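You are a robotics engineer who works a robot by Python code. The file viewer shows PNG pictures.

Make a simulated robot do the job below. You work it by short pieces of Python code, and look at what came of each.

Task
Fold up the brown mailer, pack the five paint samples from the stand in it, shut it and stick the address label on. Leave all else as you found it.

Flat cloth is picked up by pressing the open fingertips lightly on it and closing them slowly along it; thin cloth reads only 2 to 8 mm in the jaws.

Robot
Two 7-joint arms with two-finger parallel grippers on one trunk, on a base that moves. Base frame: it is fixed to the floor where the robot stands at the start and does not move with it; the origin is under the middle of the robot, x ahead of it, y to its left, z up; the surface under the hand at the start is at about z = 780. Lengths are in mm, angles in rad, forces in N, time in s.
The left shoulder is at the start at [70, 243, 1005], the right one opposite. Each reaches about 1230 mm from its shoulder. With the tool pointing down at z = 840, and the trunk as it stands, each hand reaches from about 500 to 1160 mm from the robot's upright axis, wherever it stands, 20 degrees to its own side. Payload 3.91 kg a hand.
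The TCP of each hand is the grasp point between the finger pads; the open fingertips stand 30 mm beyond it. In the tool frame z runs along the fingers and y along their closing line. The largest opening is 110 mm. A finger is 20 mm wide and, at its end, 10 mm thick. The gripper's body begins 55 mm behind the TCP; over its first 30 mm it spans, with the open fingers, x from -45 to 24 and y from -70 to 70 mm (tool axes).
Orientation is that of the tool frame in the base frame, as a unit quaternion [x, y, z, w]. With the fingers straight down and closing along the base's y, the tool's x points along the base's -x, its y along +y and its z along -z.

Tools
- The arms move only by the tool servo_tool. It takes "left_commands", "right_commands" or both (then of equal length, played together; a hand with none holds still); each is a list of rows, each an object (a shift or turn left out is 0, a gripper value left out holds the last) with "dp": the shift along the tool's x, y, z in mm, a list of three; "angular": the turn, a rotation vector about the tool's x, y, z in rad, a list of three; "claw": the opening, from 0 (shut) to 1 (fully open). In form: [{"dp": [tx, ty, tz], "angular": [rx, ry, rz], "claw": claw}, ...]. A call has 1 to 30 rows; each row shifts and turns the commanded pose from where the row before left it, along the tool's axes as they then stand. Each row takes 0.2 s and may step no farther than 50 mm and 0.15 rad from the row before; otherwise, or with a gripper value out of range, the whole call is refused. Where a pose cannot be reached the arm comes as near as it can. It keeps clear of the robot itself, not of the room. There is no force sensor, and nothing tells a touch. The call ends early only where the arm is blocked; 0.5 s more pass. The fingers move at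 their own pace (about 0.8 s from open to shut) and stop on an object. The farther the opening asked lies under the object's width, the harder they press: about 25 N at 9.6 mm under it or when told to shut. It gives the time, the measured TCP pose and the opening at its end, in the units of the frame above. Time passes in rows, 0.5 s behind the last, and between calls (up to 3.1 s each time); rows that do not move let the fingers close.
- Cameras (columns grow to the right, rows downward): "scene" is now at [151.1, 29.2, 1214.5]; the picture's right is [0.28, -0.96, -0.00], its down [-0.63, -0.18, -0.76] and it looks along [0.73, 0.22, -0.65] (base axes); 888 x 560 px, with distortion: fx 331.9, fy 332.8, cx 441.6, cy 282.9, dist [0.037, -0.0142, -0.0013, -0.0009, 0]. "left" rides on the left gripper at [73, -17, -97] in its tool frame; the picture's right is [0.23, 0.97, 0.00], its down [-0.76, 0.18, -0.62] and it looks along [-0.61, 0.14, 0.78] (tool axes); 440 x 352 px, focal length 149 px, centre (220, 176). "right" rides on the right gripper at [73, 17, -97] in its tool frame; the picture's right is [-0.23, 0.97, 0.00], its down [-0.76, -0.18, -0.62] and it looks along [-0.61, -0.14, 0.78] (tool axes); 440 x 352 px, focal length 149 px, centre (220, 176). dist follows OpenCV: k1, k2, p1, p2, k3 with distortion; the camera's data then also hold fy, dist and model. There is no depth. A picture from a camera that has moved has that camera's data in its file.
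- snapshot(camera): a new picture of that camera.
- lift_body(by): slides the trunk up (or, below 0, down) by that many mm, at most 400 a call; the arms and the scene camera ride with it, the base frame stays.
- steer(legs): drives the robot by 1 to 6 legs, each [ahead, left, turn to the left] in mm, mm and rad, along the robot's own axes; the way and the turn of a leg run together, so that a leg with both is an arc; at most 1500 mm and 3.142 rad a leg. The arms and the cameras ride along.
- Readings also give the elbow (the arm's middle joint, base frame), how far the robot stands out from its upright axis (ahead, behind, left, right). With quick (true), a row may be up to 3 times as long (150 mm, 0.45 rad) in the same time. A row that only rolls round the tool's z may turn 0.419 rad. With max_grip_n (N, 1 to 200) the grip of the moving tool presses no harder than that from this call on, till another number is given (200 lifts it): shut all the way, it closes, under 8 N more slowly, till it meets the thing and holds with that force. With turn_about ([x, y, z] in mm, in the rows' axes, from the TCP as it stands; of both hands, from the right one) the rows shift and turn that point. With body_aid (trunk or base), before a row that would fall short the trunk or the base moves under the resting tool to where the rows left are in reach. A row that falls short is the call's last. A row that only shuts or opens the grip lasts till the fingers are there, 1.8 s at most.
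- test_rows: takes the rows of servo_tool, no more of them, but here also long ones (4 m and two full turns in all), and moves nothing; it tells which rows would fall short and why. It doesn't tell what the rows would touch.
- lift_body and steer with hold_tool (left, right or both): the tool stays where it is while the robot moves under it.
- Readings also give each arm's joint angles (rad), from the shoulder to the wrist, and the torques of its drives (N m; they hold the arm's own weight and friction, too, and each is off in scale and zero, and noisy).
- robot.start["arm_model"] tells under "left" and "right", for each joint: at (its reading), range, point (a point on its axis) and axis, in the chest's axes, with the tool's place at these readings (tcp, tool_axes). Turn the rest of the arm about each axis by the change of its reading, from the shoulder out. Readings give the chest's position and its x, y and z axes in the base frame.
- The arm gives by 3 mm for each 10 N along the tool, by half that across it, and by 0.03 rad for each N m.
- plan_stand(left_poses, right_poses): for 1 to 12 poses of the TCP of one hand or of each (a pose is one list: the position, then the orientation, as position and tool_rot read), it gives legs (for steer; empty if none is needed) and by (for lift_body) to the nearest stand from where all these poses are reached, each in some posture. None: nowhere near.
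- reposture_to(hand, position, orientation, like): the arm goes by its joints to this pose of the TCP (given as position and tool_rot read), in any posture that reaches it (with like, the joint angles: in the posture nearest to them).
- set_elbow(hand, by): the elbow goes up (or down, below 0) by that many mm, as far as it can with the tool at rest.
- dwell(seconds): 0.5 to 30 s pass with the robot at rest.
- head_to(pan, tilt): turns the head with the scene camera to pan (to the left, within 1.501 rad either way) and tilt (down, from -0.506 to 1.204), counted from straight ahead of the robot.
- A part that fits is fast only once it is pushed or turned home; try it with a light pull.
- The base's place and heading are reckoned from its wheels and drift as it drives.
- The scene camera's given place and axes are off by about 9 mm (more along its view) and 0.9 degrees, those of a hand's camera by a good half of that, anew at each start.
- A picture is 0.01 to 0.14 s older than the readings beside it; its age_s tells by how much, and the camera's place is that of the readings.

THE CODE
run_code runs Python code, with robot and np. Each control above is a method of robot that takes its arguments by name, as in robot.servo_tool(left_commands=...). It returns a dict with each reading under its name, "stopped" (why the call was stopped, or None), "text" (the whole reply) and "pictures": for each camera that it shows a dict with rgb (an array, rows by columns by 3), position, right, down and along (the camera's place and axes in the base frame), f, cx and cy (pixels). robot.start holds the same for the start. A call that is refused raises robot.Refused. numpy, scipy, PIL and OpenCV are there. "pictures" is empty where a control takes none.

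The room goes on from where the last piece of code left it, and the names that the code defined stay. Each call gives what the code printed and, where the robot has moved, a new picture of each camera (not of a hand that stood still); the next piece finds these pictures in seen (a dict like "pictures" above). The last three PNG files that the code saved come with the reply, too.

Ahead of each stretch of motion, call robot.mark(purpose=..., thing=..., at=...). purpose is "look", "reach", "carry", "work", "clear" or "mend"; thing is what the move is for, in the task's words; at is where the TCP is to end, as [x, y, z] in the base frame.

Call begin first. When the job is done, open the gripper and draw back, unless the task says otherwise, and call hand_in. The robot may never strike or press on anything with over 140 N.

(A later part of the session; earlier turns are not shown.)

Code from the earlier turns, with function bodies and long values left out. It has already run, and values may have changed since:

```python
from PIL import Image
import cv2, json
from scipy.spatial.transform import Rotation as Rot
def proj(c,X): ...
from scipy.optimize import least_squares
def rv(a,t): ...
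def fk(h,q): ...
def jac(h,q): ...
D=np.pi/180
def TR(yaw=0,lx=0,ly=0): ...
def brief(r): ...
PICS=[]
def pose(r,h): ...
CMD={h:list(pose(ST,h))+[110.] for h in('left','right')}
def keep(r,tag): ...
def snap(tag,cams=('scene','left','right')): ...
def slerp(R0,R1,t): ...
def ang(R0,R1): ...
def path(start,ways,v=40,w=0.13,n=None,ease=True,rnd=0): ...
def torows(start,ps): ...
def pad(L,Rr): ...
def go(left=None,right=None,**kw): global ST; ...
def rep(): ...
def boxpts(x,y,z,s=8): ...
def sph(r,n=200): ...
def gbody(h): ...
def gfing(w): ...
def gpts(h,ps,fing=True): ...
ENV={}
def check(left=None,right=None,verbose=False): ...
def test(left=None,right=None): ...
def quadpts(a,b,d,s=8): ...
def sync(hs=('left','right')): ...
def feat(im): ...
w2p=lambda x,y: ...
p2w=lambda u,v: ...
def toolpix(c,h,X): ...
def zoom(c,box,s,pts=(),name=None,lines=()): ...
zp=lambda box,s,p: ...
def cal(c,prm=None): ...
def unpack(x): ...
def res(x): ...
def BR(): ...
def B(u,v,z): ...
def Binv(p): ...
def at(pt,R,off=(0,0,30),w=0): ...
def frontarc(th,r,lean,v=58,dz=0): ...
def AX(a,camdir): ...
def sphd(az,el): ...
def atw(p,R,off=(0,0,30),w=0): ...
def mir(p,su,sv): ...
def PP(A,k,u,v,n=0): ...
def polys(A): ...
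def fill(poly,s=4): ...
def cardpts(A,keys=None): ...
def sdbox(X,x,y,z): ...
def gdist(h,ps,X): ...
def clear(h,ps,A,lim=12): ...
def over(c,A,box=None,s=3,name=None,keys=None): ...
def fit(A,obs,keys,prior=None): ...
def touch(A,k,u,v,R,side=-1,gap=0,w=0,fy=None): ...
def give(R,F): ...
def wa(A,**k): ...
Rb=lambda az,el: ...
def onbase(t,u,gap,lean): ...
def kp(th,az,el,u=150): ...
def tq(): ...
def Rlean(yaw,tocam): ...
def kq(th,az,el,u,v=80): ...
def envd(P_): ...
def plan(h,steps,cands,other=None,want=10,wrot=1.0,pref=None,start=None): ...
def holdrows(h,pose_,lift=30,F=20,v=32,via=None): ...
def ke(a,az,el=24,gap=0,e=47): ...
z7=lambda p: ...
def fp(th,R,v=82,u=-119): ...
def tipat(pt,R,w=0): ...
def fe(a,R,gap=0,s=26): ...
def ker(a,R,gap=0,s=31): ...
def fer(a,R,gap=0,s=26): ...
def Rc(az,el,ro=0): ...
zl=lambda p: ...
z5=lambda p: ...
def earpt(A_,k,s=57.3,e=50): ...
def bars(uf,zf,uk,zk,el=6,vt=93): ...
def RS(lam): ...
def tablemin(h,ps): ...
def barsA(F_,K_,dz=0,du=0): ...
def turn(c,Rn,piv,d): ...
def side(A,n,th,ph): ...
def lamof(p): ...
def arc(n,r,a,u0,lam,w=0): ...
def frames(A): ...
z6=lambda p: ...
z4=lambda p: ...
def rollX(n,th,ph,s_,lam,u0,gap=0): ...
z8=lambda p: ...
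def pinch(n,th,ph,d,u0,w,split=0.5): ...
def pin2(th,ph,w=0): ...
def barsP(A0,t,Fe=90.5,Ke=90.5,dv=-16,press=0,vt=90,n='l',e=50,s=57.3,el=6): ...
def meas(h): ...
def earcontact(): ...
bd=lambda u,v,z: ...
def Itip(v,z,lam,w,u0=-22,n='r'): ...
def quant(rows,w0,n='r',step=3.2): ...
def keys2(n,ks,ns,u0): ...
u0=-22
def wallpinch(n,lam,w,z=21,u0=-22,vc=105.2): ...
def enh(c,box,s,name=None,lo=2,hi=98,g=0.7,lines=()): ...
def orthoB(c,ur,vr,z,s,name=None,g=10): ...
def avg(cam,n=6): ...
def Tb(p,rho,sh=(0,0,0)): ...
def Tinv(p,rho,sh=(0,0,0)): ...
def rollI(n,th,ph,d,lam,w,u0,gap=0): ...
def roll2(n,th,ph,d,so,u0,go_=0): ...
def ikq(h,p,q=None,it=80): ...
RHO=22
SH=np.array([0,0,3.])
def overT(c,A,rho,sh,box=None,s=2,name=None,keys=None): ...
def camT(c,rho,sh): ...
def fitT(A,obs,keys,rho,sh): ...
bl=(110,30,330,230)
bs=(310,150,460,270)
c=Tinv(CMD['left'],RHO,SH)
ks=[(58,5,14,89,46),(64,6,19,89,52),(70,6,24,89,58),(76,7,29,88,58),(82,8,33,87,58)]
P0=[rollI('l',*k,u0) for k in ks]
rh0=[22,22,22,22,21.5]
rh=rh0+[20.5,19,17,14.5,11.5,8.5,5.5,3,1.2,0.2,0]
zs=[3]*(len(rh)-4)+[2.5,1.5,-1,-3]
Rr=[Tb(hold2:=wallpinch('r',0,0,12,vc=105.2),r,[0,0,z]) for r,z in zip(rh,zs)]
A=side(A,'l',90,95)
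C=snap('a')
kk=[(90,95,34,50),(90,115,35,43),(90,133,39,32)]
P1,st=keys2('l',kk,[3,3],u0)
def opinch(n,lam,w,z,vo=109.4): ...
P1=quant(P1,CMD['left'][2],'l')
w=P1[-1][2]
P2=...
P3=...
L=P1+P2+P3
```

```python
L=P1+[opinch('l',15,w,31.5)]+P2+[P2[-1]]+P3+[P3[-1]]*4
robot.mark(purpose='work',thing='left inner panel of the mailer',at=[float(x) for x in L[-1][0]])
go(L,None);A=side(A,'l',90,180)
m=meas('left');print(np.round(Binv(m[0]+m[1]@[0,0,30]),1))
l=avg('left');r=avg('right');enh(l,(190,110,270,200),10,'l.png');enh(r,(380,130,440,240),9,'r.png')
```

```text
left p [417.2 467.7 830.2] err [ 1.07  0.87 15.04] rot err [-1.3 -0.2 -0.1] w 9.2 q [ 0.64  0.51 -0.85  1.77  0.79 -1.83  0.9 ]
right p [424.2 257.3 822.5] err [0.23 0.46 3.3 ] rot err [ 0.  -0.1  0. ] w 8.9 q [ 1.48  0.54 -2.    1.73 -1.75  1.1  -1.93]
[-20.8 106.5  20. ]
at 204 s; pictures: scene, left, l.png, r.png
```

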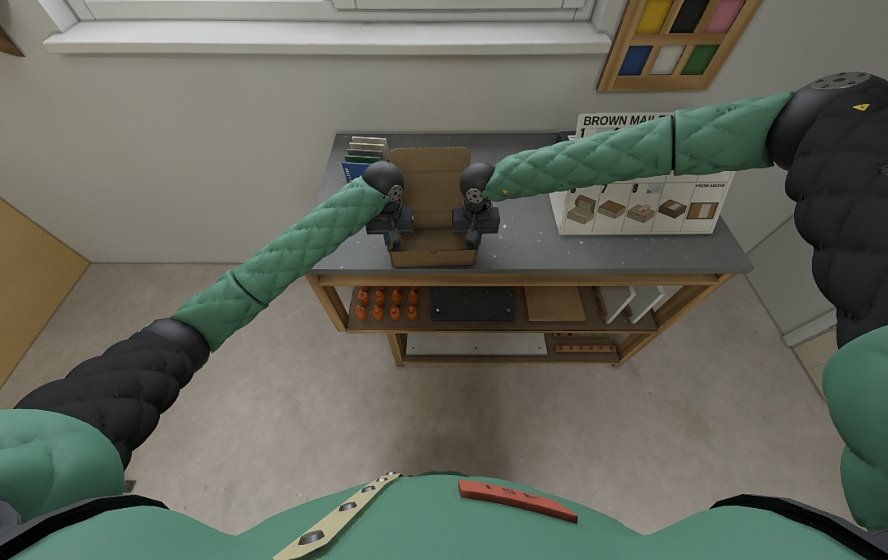

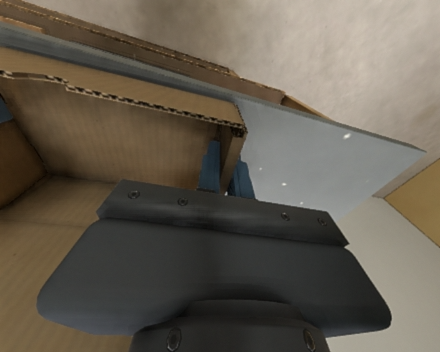

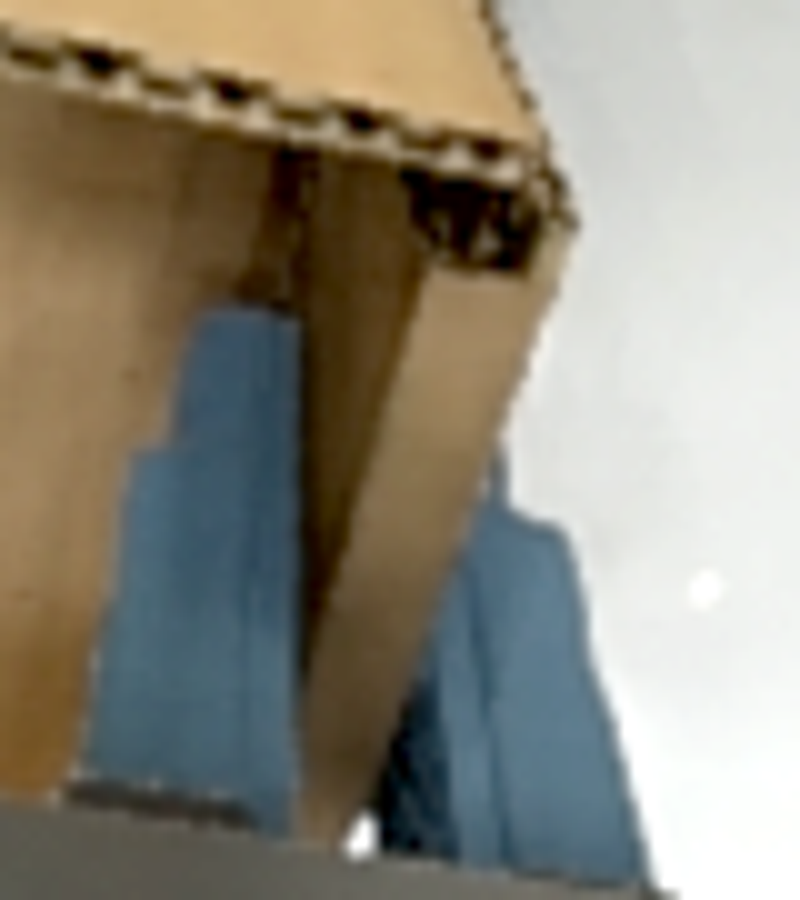

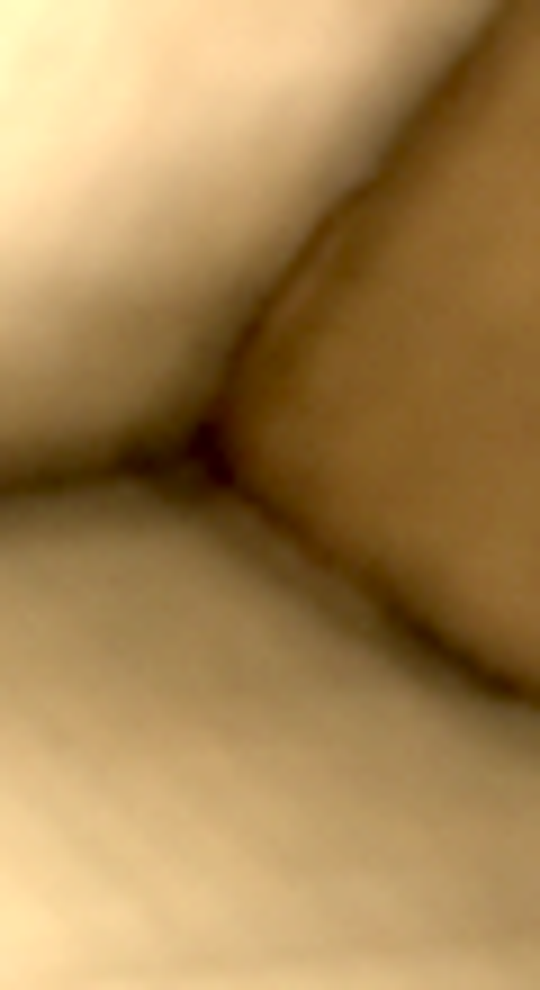

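```python
l0,r0=l,r
ST=robot.dwell(seconds=2.5);rep()
l=avg('left');r=avg('right')
Image.fromarray(np.hstack([enh(x,(200,115,255,155),13) for x in(l0,l)])).save('l.png');Image.fromarray(np.hstack([enh(x,(390,135,440,200),11) for x in(r0,r)])).save('r.png')
enh(l,(0,110,70,215),9,'l2.png')
```

```text
left p [417.5 467.7 829.9] err [ 1.37  0.87 14.74] rot err [-1.2 -0.4 -0.1] w 9.2 q [ 0.64  0.51 -0.85  1.77  0.79 -1.82  0.9 ]
right p [424.2 257.3 822.3] err [0.23 0.46 3.1 ] rot err [ 0.  -0.2  0. ] w 9.0 q [ 1.48  0.54 -2.    1.73 -1.75  1.1  -1.93]
at 207 s; pictures: scene, l.png, r.png, l2.png
```

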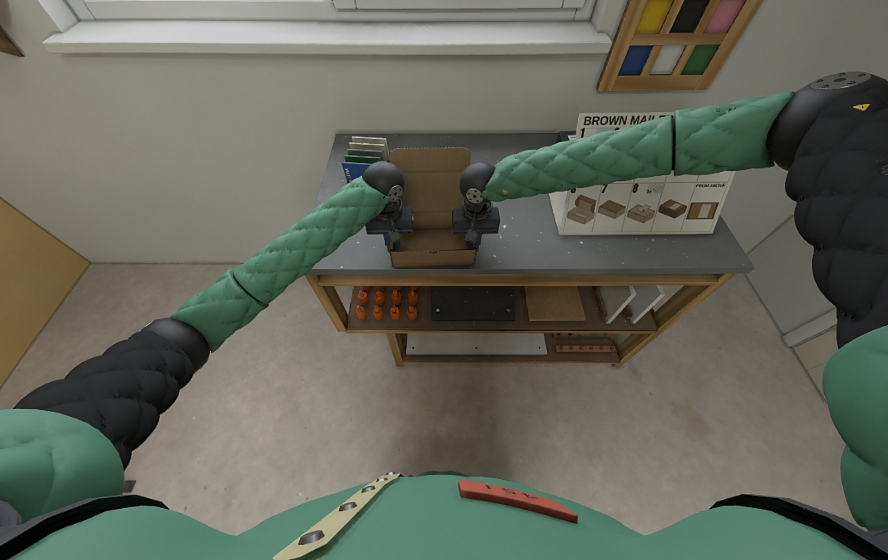

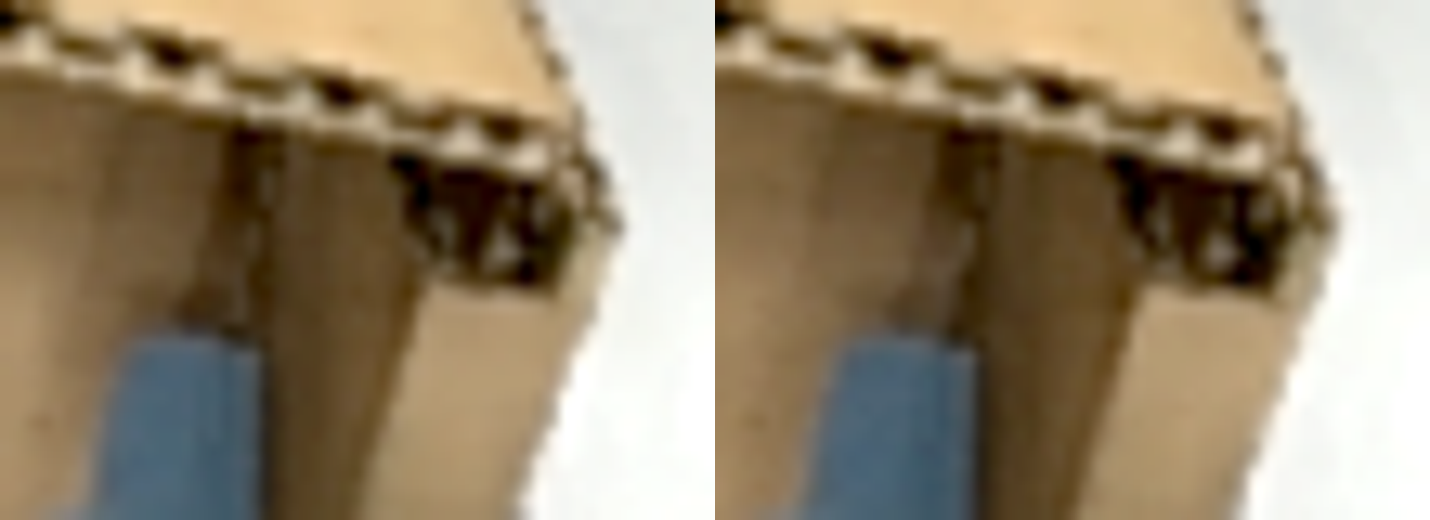

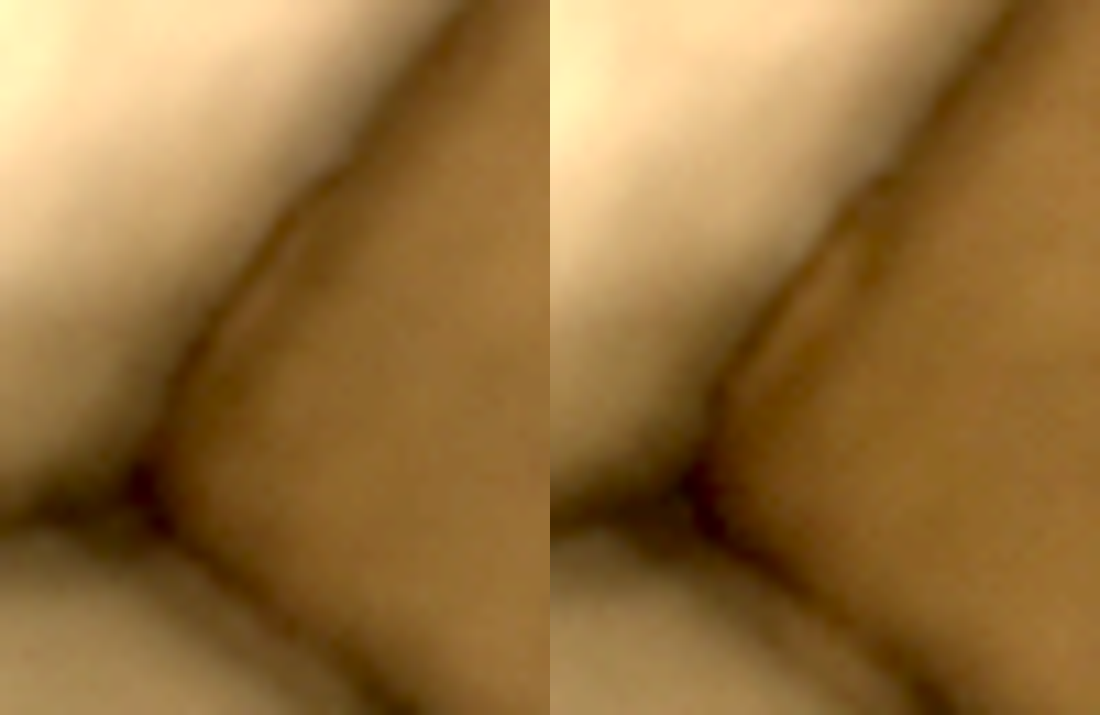

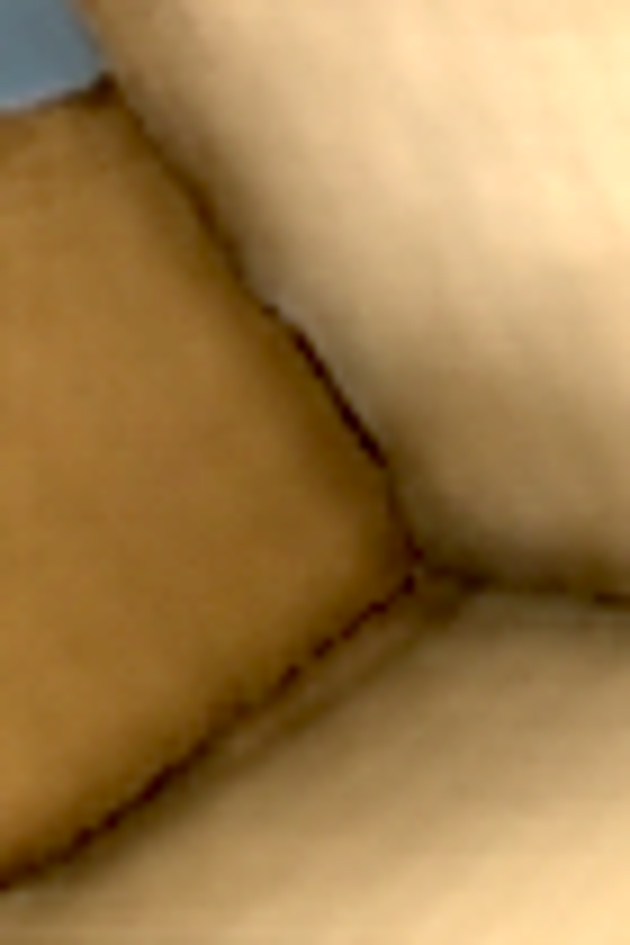

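```python
for i,c_ in enumerate(PICS[140:]): print(140+i,c_['name'],c_['tag'],round(c_['st']['t']),end=' | ')
f=lambda t,nm:[c_ for c_ in PICS if c_['name']==nm and abs(c_['st']['t']-t)<0.6][0]
a=enh(f(195,'left'),(118,110,148,165),16);b=enh(f(199,'left'),(160,95,190,150),16);c_=enh(f(167,'right'),(225,100,255,155),16);d=enh(f(192,'left'),(172,90,202,145),16)
Image.fromarray(np.hstack([a,b,c_,d])).save('t.png')
a=enh(f(192,'scene'),(328,192,358,238),18);b=enh(PICS[100],(200,70,230,116),18) if PICS[100]['name']!='scene' else a*0
Image.fromarray(PICS[98]['rgb']).resize((880,704),Image.BICUBIC).save('u.png');Image.fromarray(PICS[101]['rgb']).resize((880,704),Image.BICUBIC).save('v.png')
```

```text
140 right a 181 | 141 scene a 183 | 142 left a 183 | 143 right a 183 | 144 right avg 183 | 145 right avg 186 | 146 left avg 186 | 147 right avg 187 | 148 left avg 187 | 149 scene a 192 | 150 left a 192 | 151 right a 192 | 152 scene a 195 | 153 left a 195 | 154 right a 195 | 155 scene a 199 | 156 left a 199 | 157 right a 199 | 158 left avg 204 | 159 right avg 204 | 160 left avg 206 | 161 right avg 206 |
at 207 s; pictures: t.png, u.png, v.png
```

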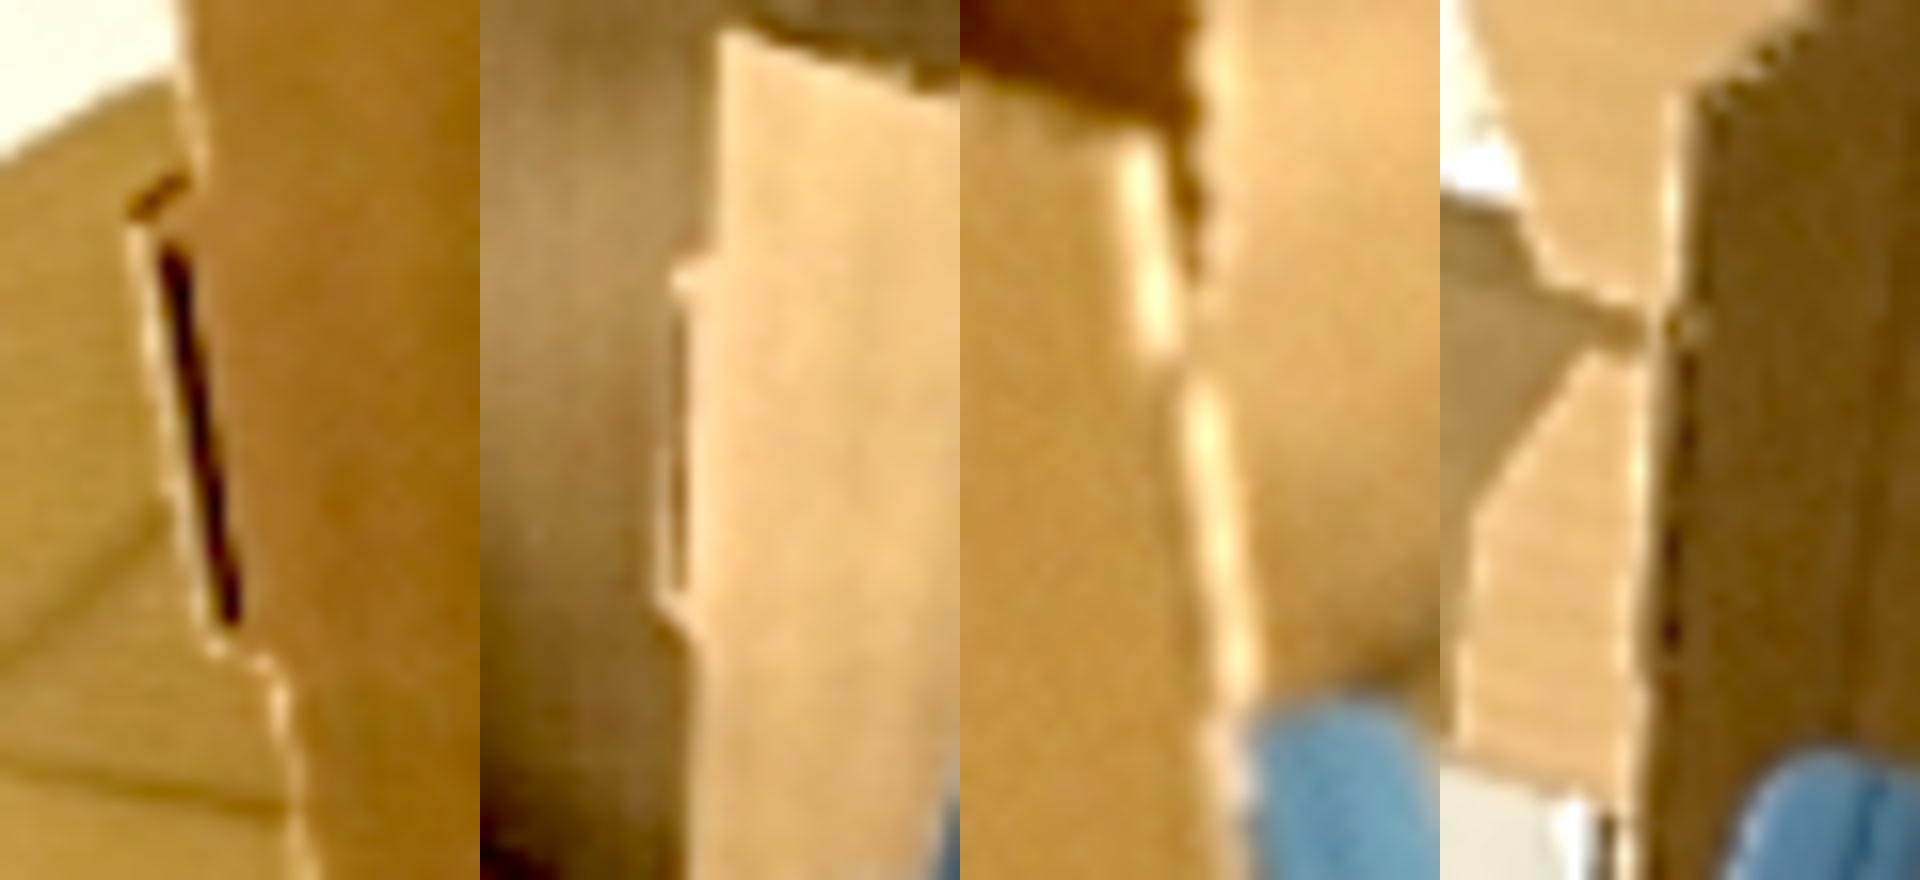

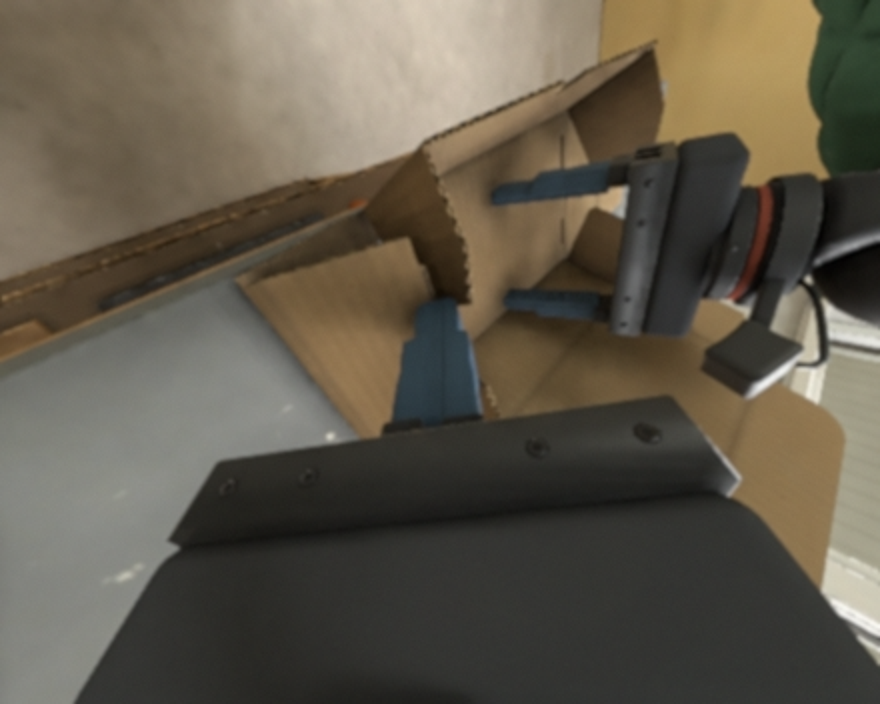

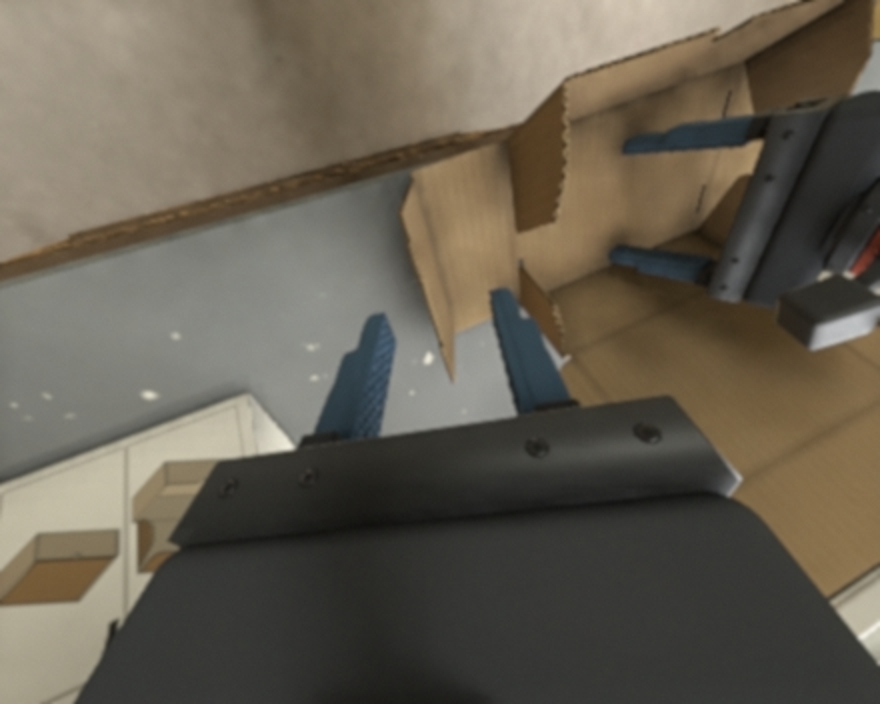

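```python
def toolortho(c,h,zt,xr,yr,s=14):
    "picture rectified on the plane at height zt, in the hand's level axes"
    st=c['st'];p=np.array(st[h+'_position']);R=Rot.from_quat(st[h+'_tool_rot']).as_matrix();tip=p+R@[0,0,30];cc=cal(c)
    us=np.arange(xr[1],xr[0],-1/s);vs=np.arange(yr[1],yr[0],-1/s);U,V=np.meshgrid(us,vs,indexing='ij')
    P_=np.stack([U,V,0*U],-1)@BR().T+[tip[0],tip[1],zt if zt else tip[2]];uv=proj(cc,P_).astype(np.float32);im=cv2.remap(c['rgb'],uv[...,0],uv[...,1],cv2.INTER_CUBIC)
    a,b=np.percentile(im,[1,97]);im=(np.clip((im-a)/(b-a),0,1)**.7*255).astype(np.uint8)
    for v in range(int(yr[0])+1,int(yr[1])):
        q=int((yr[1]-v)*s);cv2.line(im,(q,0),(q,14 if v%5==0 else 6),(0,255,255),1)
        if v%5==0: cv2.putText(im,str(v),(q-10,28),0,0.45,(0,255,255),1)
    return im
ims=[toolortho(PICS[158],'left',782.6,(-32,5),(-16,4)),toolortho(PICS[160],'left',782.6,(-32,5),(-16,4)),toolortho(PICS[160],'left',None,(-32,5),(-16,4)),toolortho(PICS[144],'right',782.6,(-32,5),(-4,16)),toolortho(PICS[145],'right',782.6,(-32,5),(-4,16)),toolortho(PICS[147],'right',782.6,(-32,5),(-4,16))]
Image.fromarray(np.hstack(ims)).save('t.png')
```

```text
at 207 s; pictures: t.png
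```

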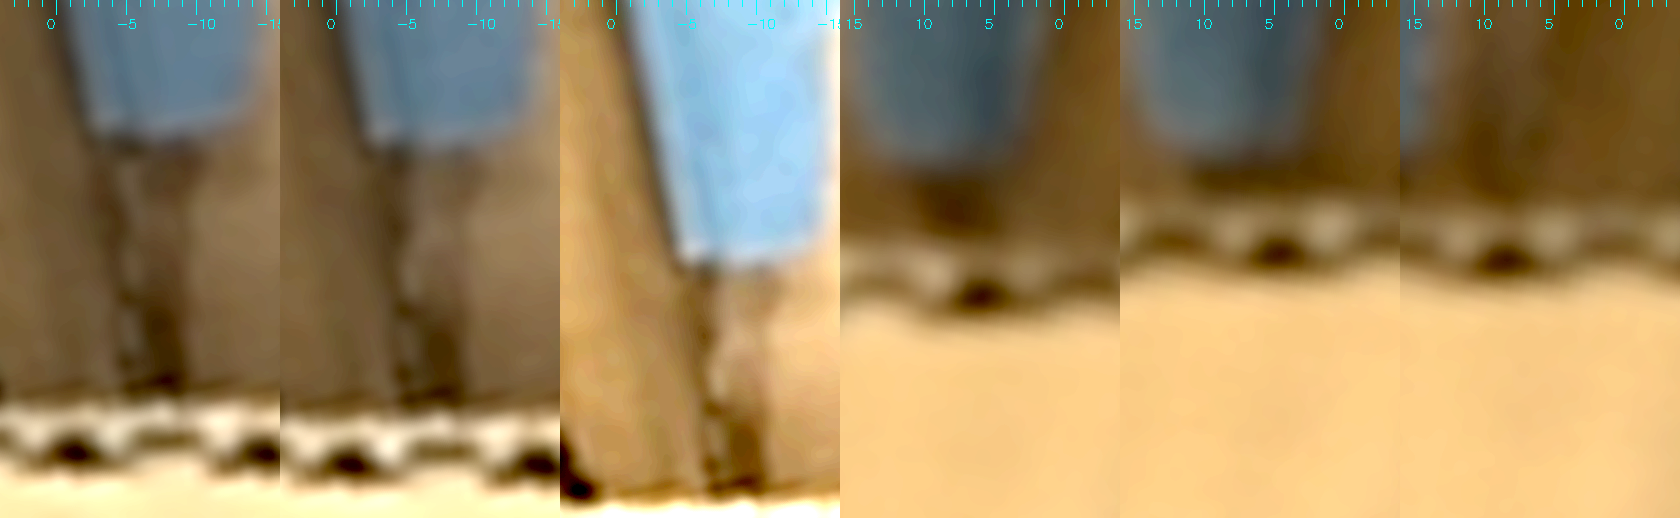

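```python
L=[wallpinch('l',-2.8,0,11,vc=106.6),wallpinch('l',-3.2,0,17,vc=107),wallpinch('l',-3.6,0,21.5,vc=107.4),wallpinch('l',-3.8,0,22.5,vc=107.6)];L+=[L[-1]]*3
robot.mark(purpose='work',thing='tabs of the left inner panel',at=[float(x) for x in L[-1][0]])
go(L,None);m=meas('left');print(np.round(Binv(m[0]+m[1]@[0,0,30]),1))
l0,r0=l,r;l=avg('left');r=avg('right')
Image.fromarray(np.hstack([enh(x,(200,115,255,155),13) for x in(l0,l)])).save('l.png');Image.fromarray(np.hstack([enh(x,(390,135,440,200),11) for x in(r0,r)])).save('r.png')
```

```text
left p [417.2 467.  834.1] err [ 1.09 -0.51  1.47] rot err [-1.  -0.2 -0.1] w 9.1 q [ 0.67  0.52 -0.89  1.78  0.81 -1.83  0.93]
right p [424.5 257.6 822.3] err [0.53 0.76 3.1 ] rot err [ 0.7 -0.2 -0.1] w 8.9 q [ 1.48  0.55 -2.    1.74 -1.76  1.1  -1.92]
[-20.8 106.5  23.9]
at 208 s; pictures: scene, left, l.png, r.png
```

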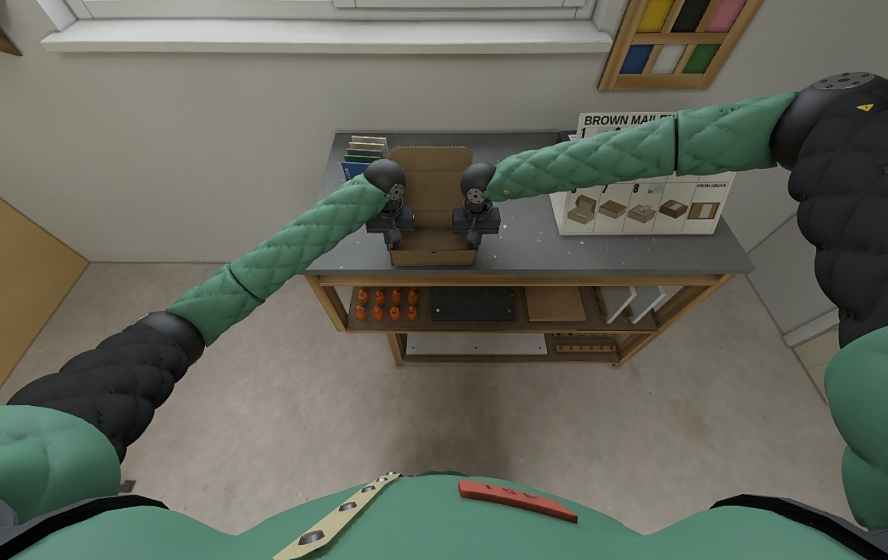

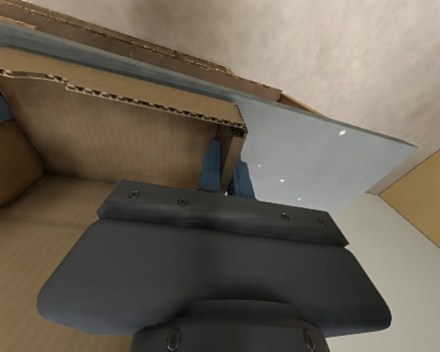

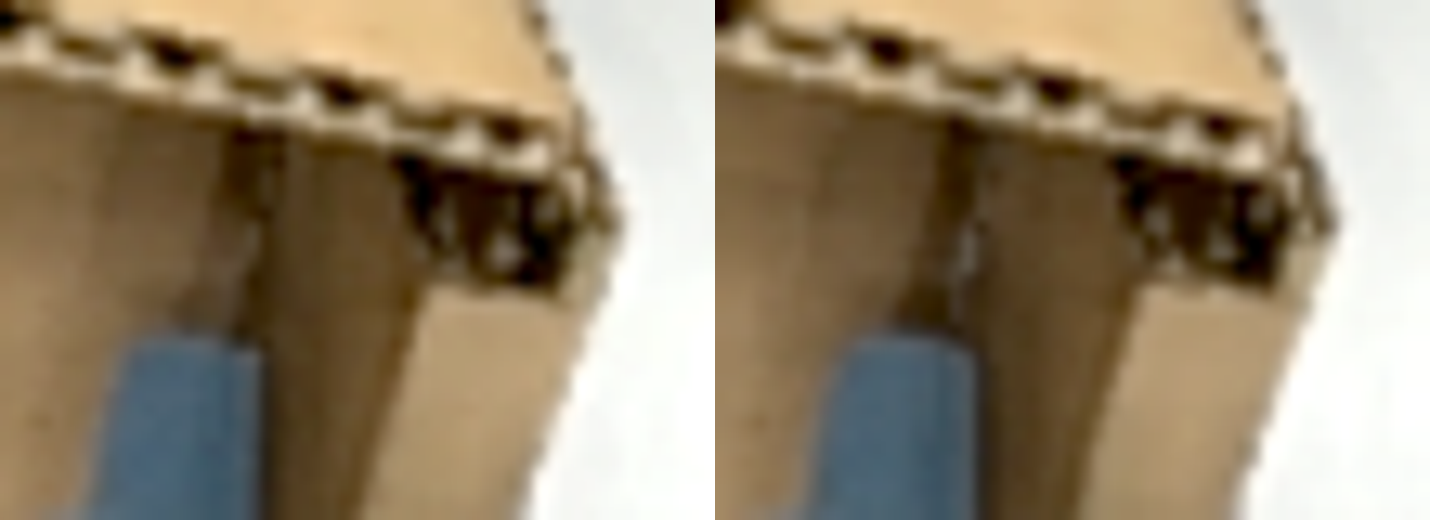

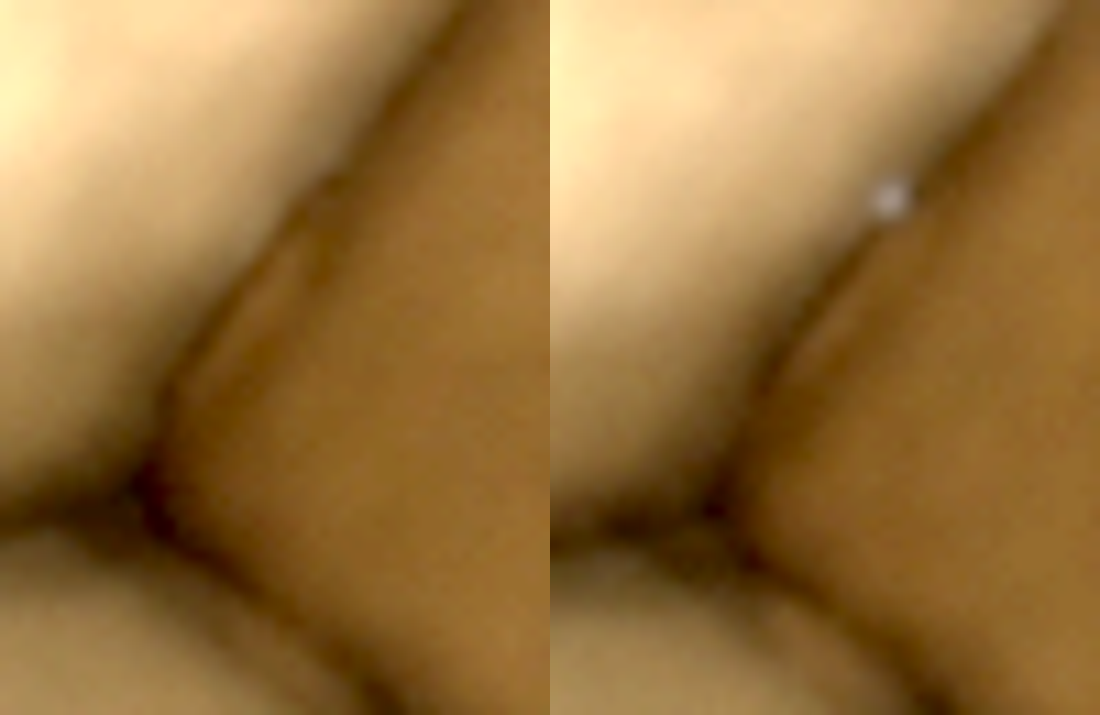

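```python
im=l['rgb'].astype(float)
np.set_printoptions(linewidth=200)
for ch in(0,2): print(im[124:141,211:226,ch].astype(int))
print(im[135:145,255:270].mean((0,1)))
Image.fromarray(np.hstack([toolortho(l,'left',786.4,(-32,5),(-16,4),22),toolortho(l0,'left',782.6,(-32,5),(-16,4),22)])).save('t.png')
```

```text
[[35 35 35 34 31 28 25 17 24 35 40 48 57 60 81]
 [36 36 36 35 33 31 25 16 16 19 25 28 34 37 46]
 [37 37 37 35 34 31 24 19 20 22 28 30 32 31 30]
 [38 38 37 36 34 33 22 20 22 24 28 31 32 32 32]
 [40 39 38 37 36 34 24 19 20 26 26 32 34 33 32]
 [40 39 39 37 36 32 23 19 20 29 30 34 34 33 34]
 [41 40 40 39 36 30 24 20 21 32 34 36 35 33 33]
 [42 42 40 39 37 28 25 21 25 32 34 35 34 33 34]
 [45 43 42 40 37 27 26 25 31 24 32 35 35 35 36]
 [46 44 43 41 36 29 26 27 37 28 29 33 34 35 36]
 [46 45 44 39 32 28 25 27 37 27 28 33 34 35 36]
 [47 46 44 40 32 30 27 31 36 26 26 32 33 34 36]
 [44 42 41 37 29 27 27 30 25 22 27 31 33 34 36]
 [41 39 38 32 24 22 21 26 23 23 27 30 32 33 34]
 [40 38 34 26 22 21 20 26 24 24 27 30 32 32 35]
 [40 38 30 23 21 19 18 24 24 25 28 30 30 31 35]
 [38 35 30 24 22 21 20 18 22 24 29 30 30 31 35]]
[[14 15 15 14 11 10  7  1  7 18 21 27 34 34 53]
 [16 16 16 16 14 13  9  2  2  5 11 11 13 13 21]
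 [17 17 17 16 16 14  8  5  7 10 15 15 14 11  9]
 [18 18 17 16 16 15  6  6  8 12 14 16 15 14 12]
 [19 18 18 17 17 16  7  5  7 12 11 15 16 15 14]
 [19 18 18 16 16 14  7  5  6 15 14 16 15 14 15]
 [20 19 19 18 17 12  8  6  8 17 17 18 16 14 14]
 [21 20 20 19 18 11  9  7 11 18 18 17 16 14 14]
 [23 21 21 20 18 11 10 11 18 11 16 17 16 16 16]
 [24 22 22 21 18 13 11 15 26 16 14 15 16 16 16]
 [24 23 22 20 14 12 11 15 27 15 13 16 15 16 16]
 [25 24 23 21 14 14 14 20 26 14 12 15 15 15 17]
 [22 21 21 19 12 12 14 19 15 10 12 14 15 16 16]
 [20 19 20 14  9  9  9 15 12 10 12 13 14 15 15]
 [20 20 18 10  9  8  8 16 12 10 12 14 14 14 15]
 [23 23 18 12 11  8  8 14 12 11 13 14 13 13 16]
 [28 30 27 22 19 16 14 10 12 11 14 14 14 13 16]]
[130.76 132.59 130.12]
at 208 s; pictures: t.png
```

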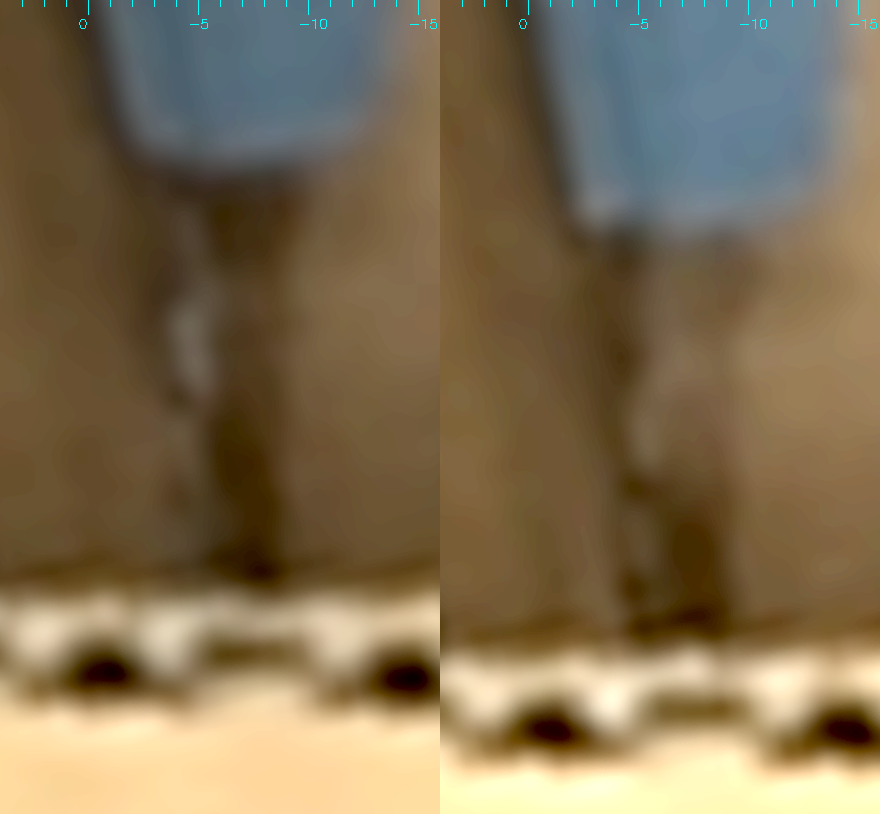

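```python
L=[wallpinch('l',-2.6,0,20,vc=106.8),wallpinch('l',-1.6,0,17.5,vc=106.3),wallpinch('l',-1,0,14,vc=106),wallpinch('l',-0.6,0,13,vc=106)];L+=[L[-1]]*3
L+=[wallpinch('l',-0.6,0,17,vc=106),wallpinch('l',-0.5,13,18.5,vc=106),wallpinch('l',-0.5,13,19,vc=106),wallpinch('l',0,30,20,vc=106),wallpinch('l',0,30,21,vc=106)]
robot.mark(purpose='work',thing='tabs of the left inner panel',at=[float(x) for x in L[-1][0]])
go(L,None);m=meas('left');print(np.round(Binv(m[0]+m[1]@[0,0,30]),1))
l0,r0=l,r;l=avg('left');r=avg('right')
enh(l,(180,110,270,200),10,'l.png');Image.fromarray(np.hstack([enh(x,(390,135,440,200),11) for x in(r0,r)])).save('r.png')
```

```text
left p [416.8 469.8 831. ] err [ 0.71  1.91 -0.2 ] rot err [ 0.  -0.1  0. ] w 29.9 q [ 0.65  0.53 -0.86  1.79  0.83 -1.8   0.92]
right p [424.4 257.1 822.2] err [0.43 0.26 3.  ] rot err [ 0.  -0.2 -0.1] w 8.9 q [ 1.48  0.54 -2.01  1.74 -1.76  1.11 -1.92]
[-21.2 107.9  20.8]
at 211 s; pictures: scene, left, l.png, r.png
```

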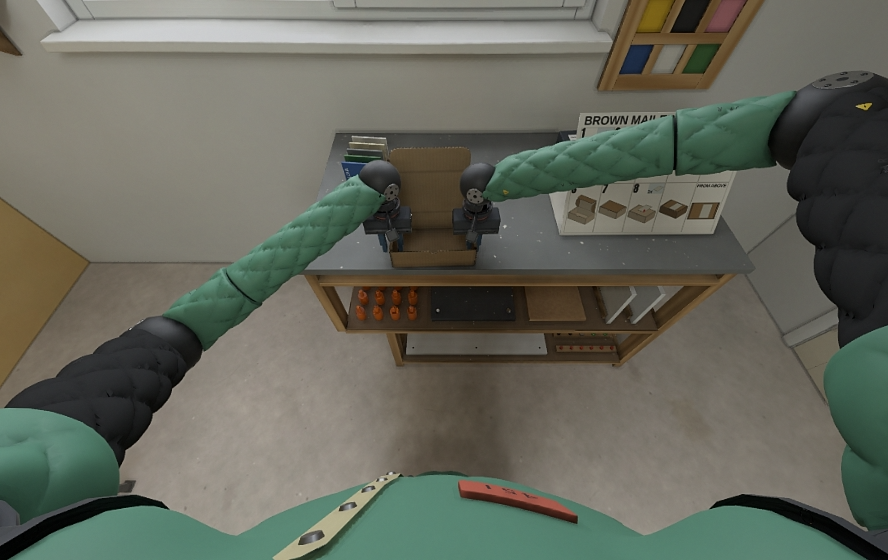

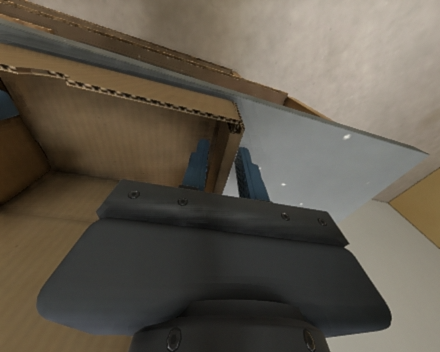

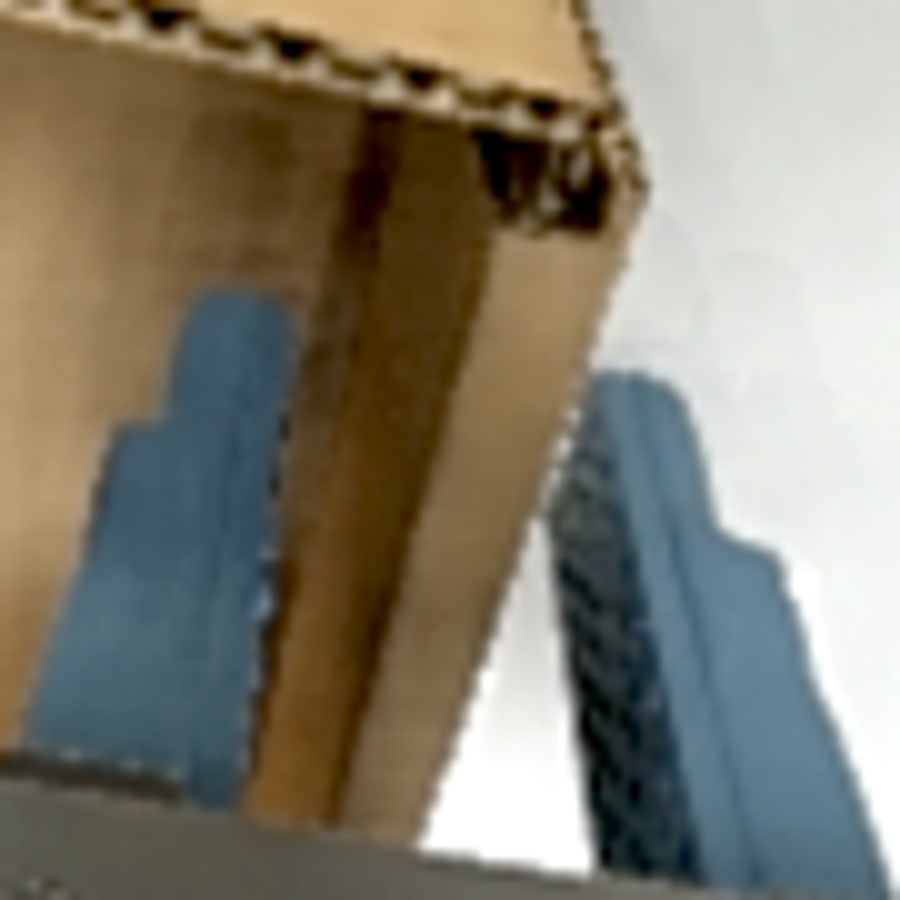

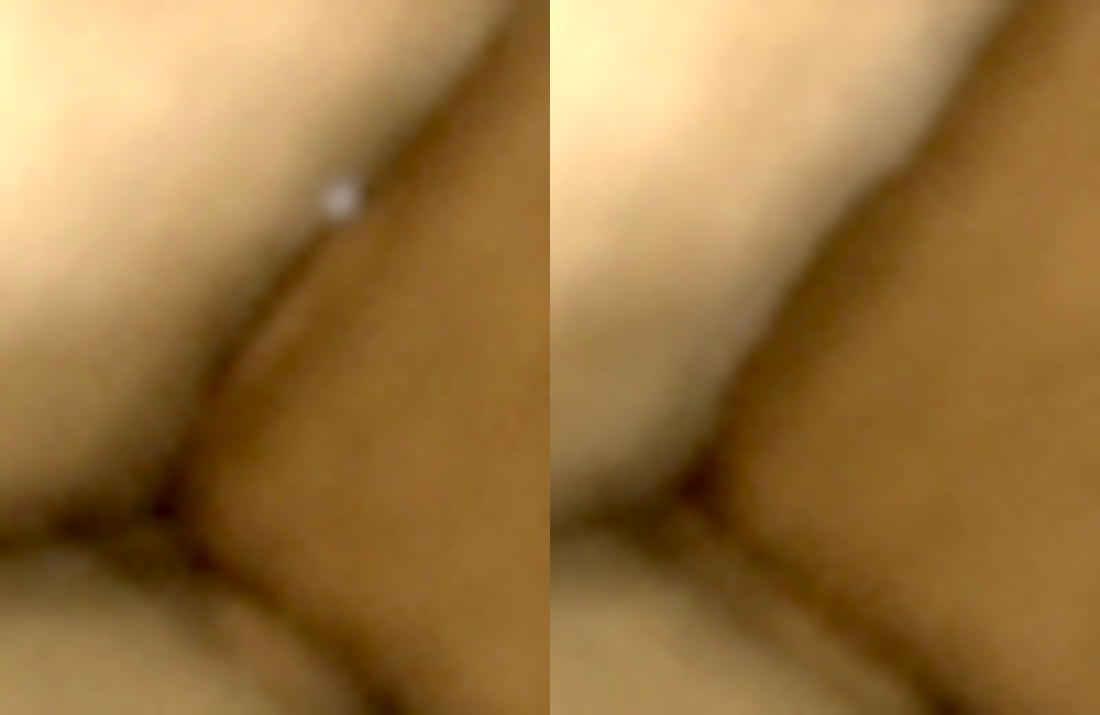

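```python
A['sl']=90;A['il']=90
a=zoom(PICS[149],(335,128,400,198),13,name='a.png')
zoom(PICS[152],(335,128,400,198),13,name='b.png')
print({k:v for k,v in ST.items() if k in('robot x, y, heading','stands out','chest position','trunk travel left (down, up)','head pan, tilt','left_elbow','right_elbow')})
print({k:(t.data.min(0).round(),t.data.max(0).round()) for k,t in ENV.items()})
print([(i,c_['name'],c_['tag'],np.round(c_['position'])) for i,c_ in enumerate(PICS[:10])])
```

```text
{'left_elbow': [71.2, 828.3, 935.2], 'right_elbow': [240.0, -152.7, 1246.9], 'trunk travel left (down, up)': [-751.0, 189.0], 'robot x, y, heading': [-306.1, 339.4, 0.003], 'stands out': [789.0, 270.0, 587.0, 586.0], 'chest position': [-294.5, 339.2, 1305.4], 'head pan, tilt': [-0.002, 0.981]}
{'sheet': (array([ 480., -420.,  783.]), array([ 682.,    8., 1042.])), 'stand': (array([668., 508., 780.]), array([832., 642., 868.])), 'disp': (array([ 735., -150.,  780.]), array([870., -45., 890.])), 'wall': (array([ 905., -500.,  780.]), array([ 965.,  900., 1400.]))}
[(0, 'scene', 'start', array([ 151.,   29., 1214.])), (1, 'right', 'start', array([ 650., -138., 1176.])), (2, 'left', 'start', array([ 518.,  437., 1091.])), (3, 'scene', 'stand', array([  42.,  341., 1491.])), (4, 'left', 'stand', array([ 419.,  774., 1390.])), (5, 'right', 'stand', array([ 551.,  199., 1475.])), (6, 'scene', 'hover', array([  42.,  337., 1490.])), (7, 'left', 'hover', array([311., 379., 978.])), (8, 'right', 'hover', array([482., 267., 978.])), (9, 'scene', 'down', array([  40.,  337., 1491.]))]
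at 211 s; pictures: a.png, b.png
```

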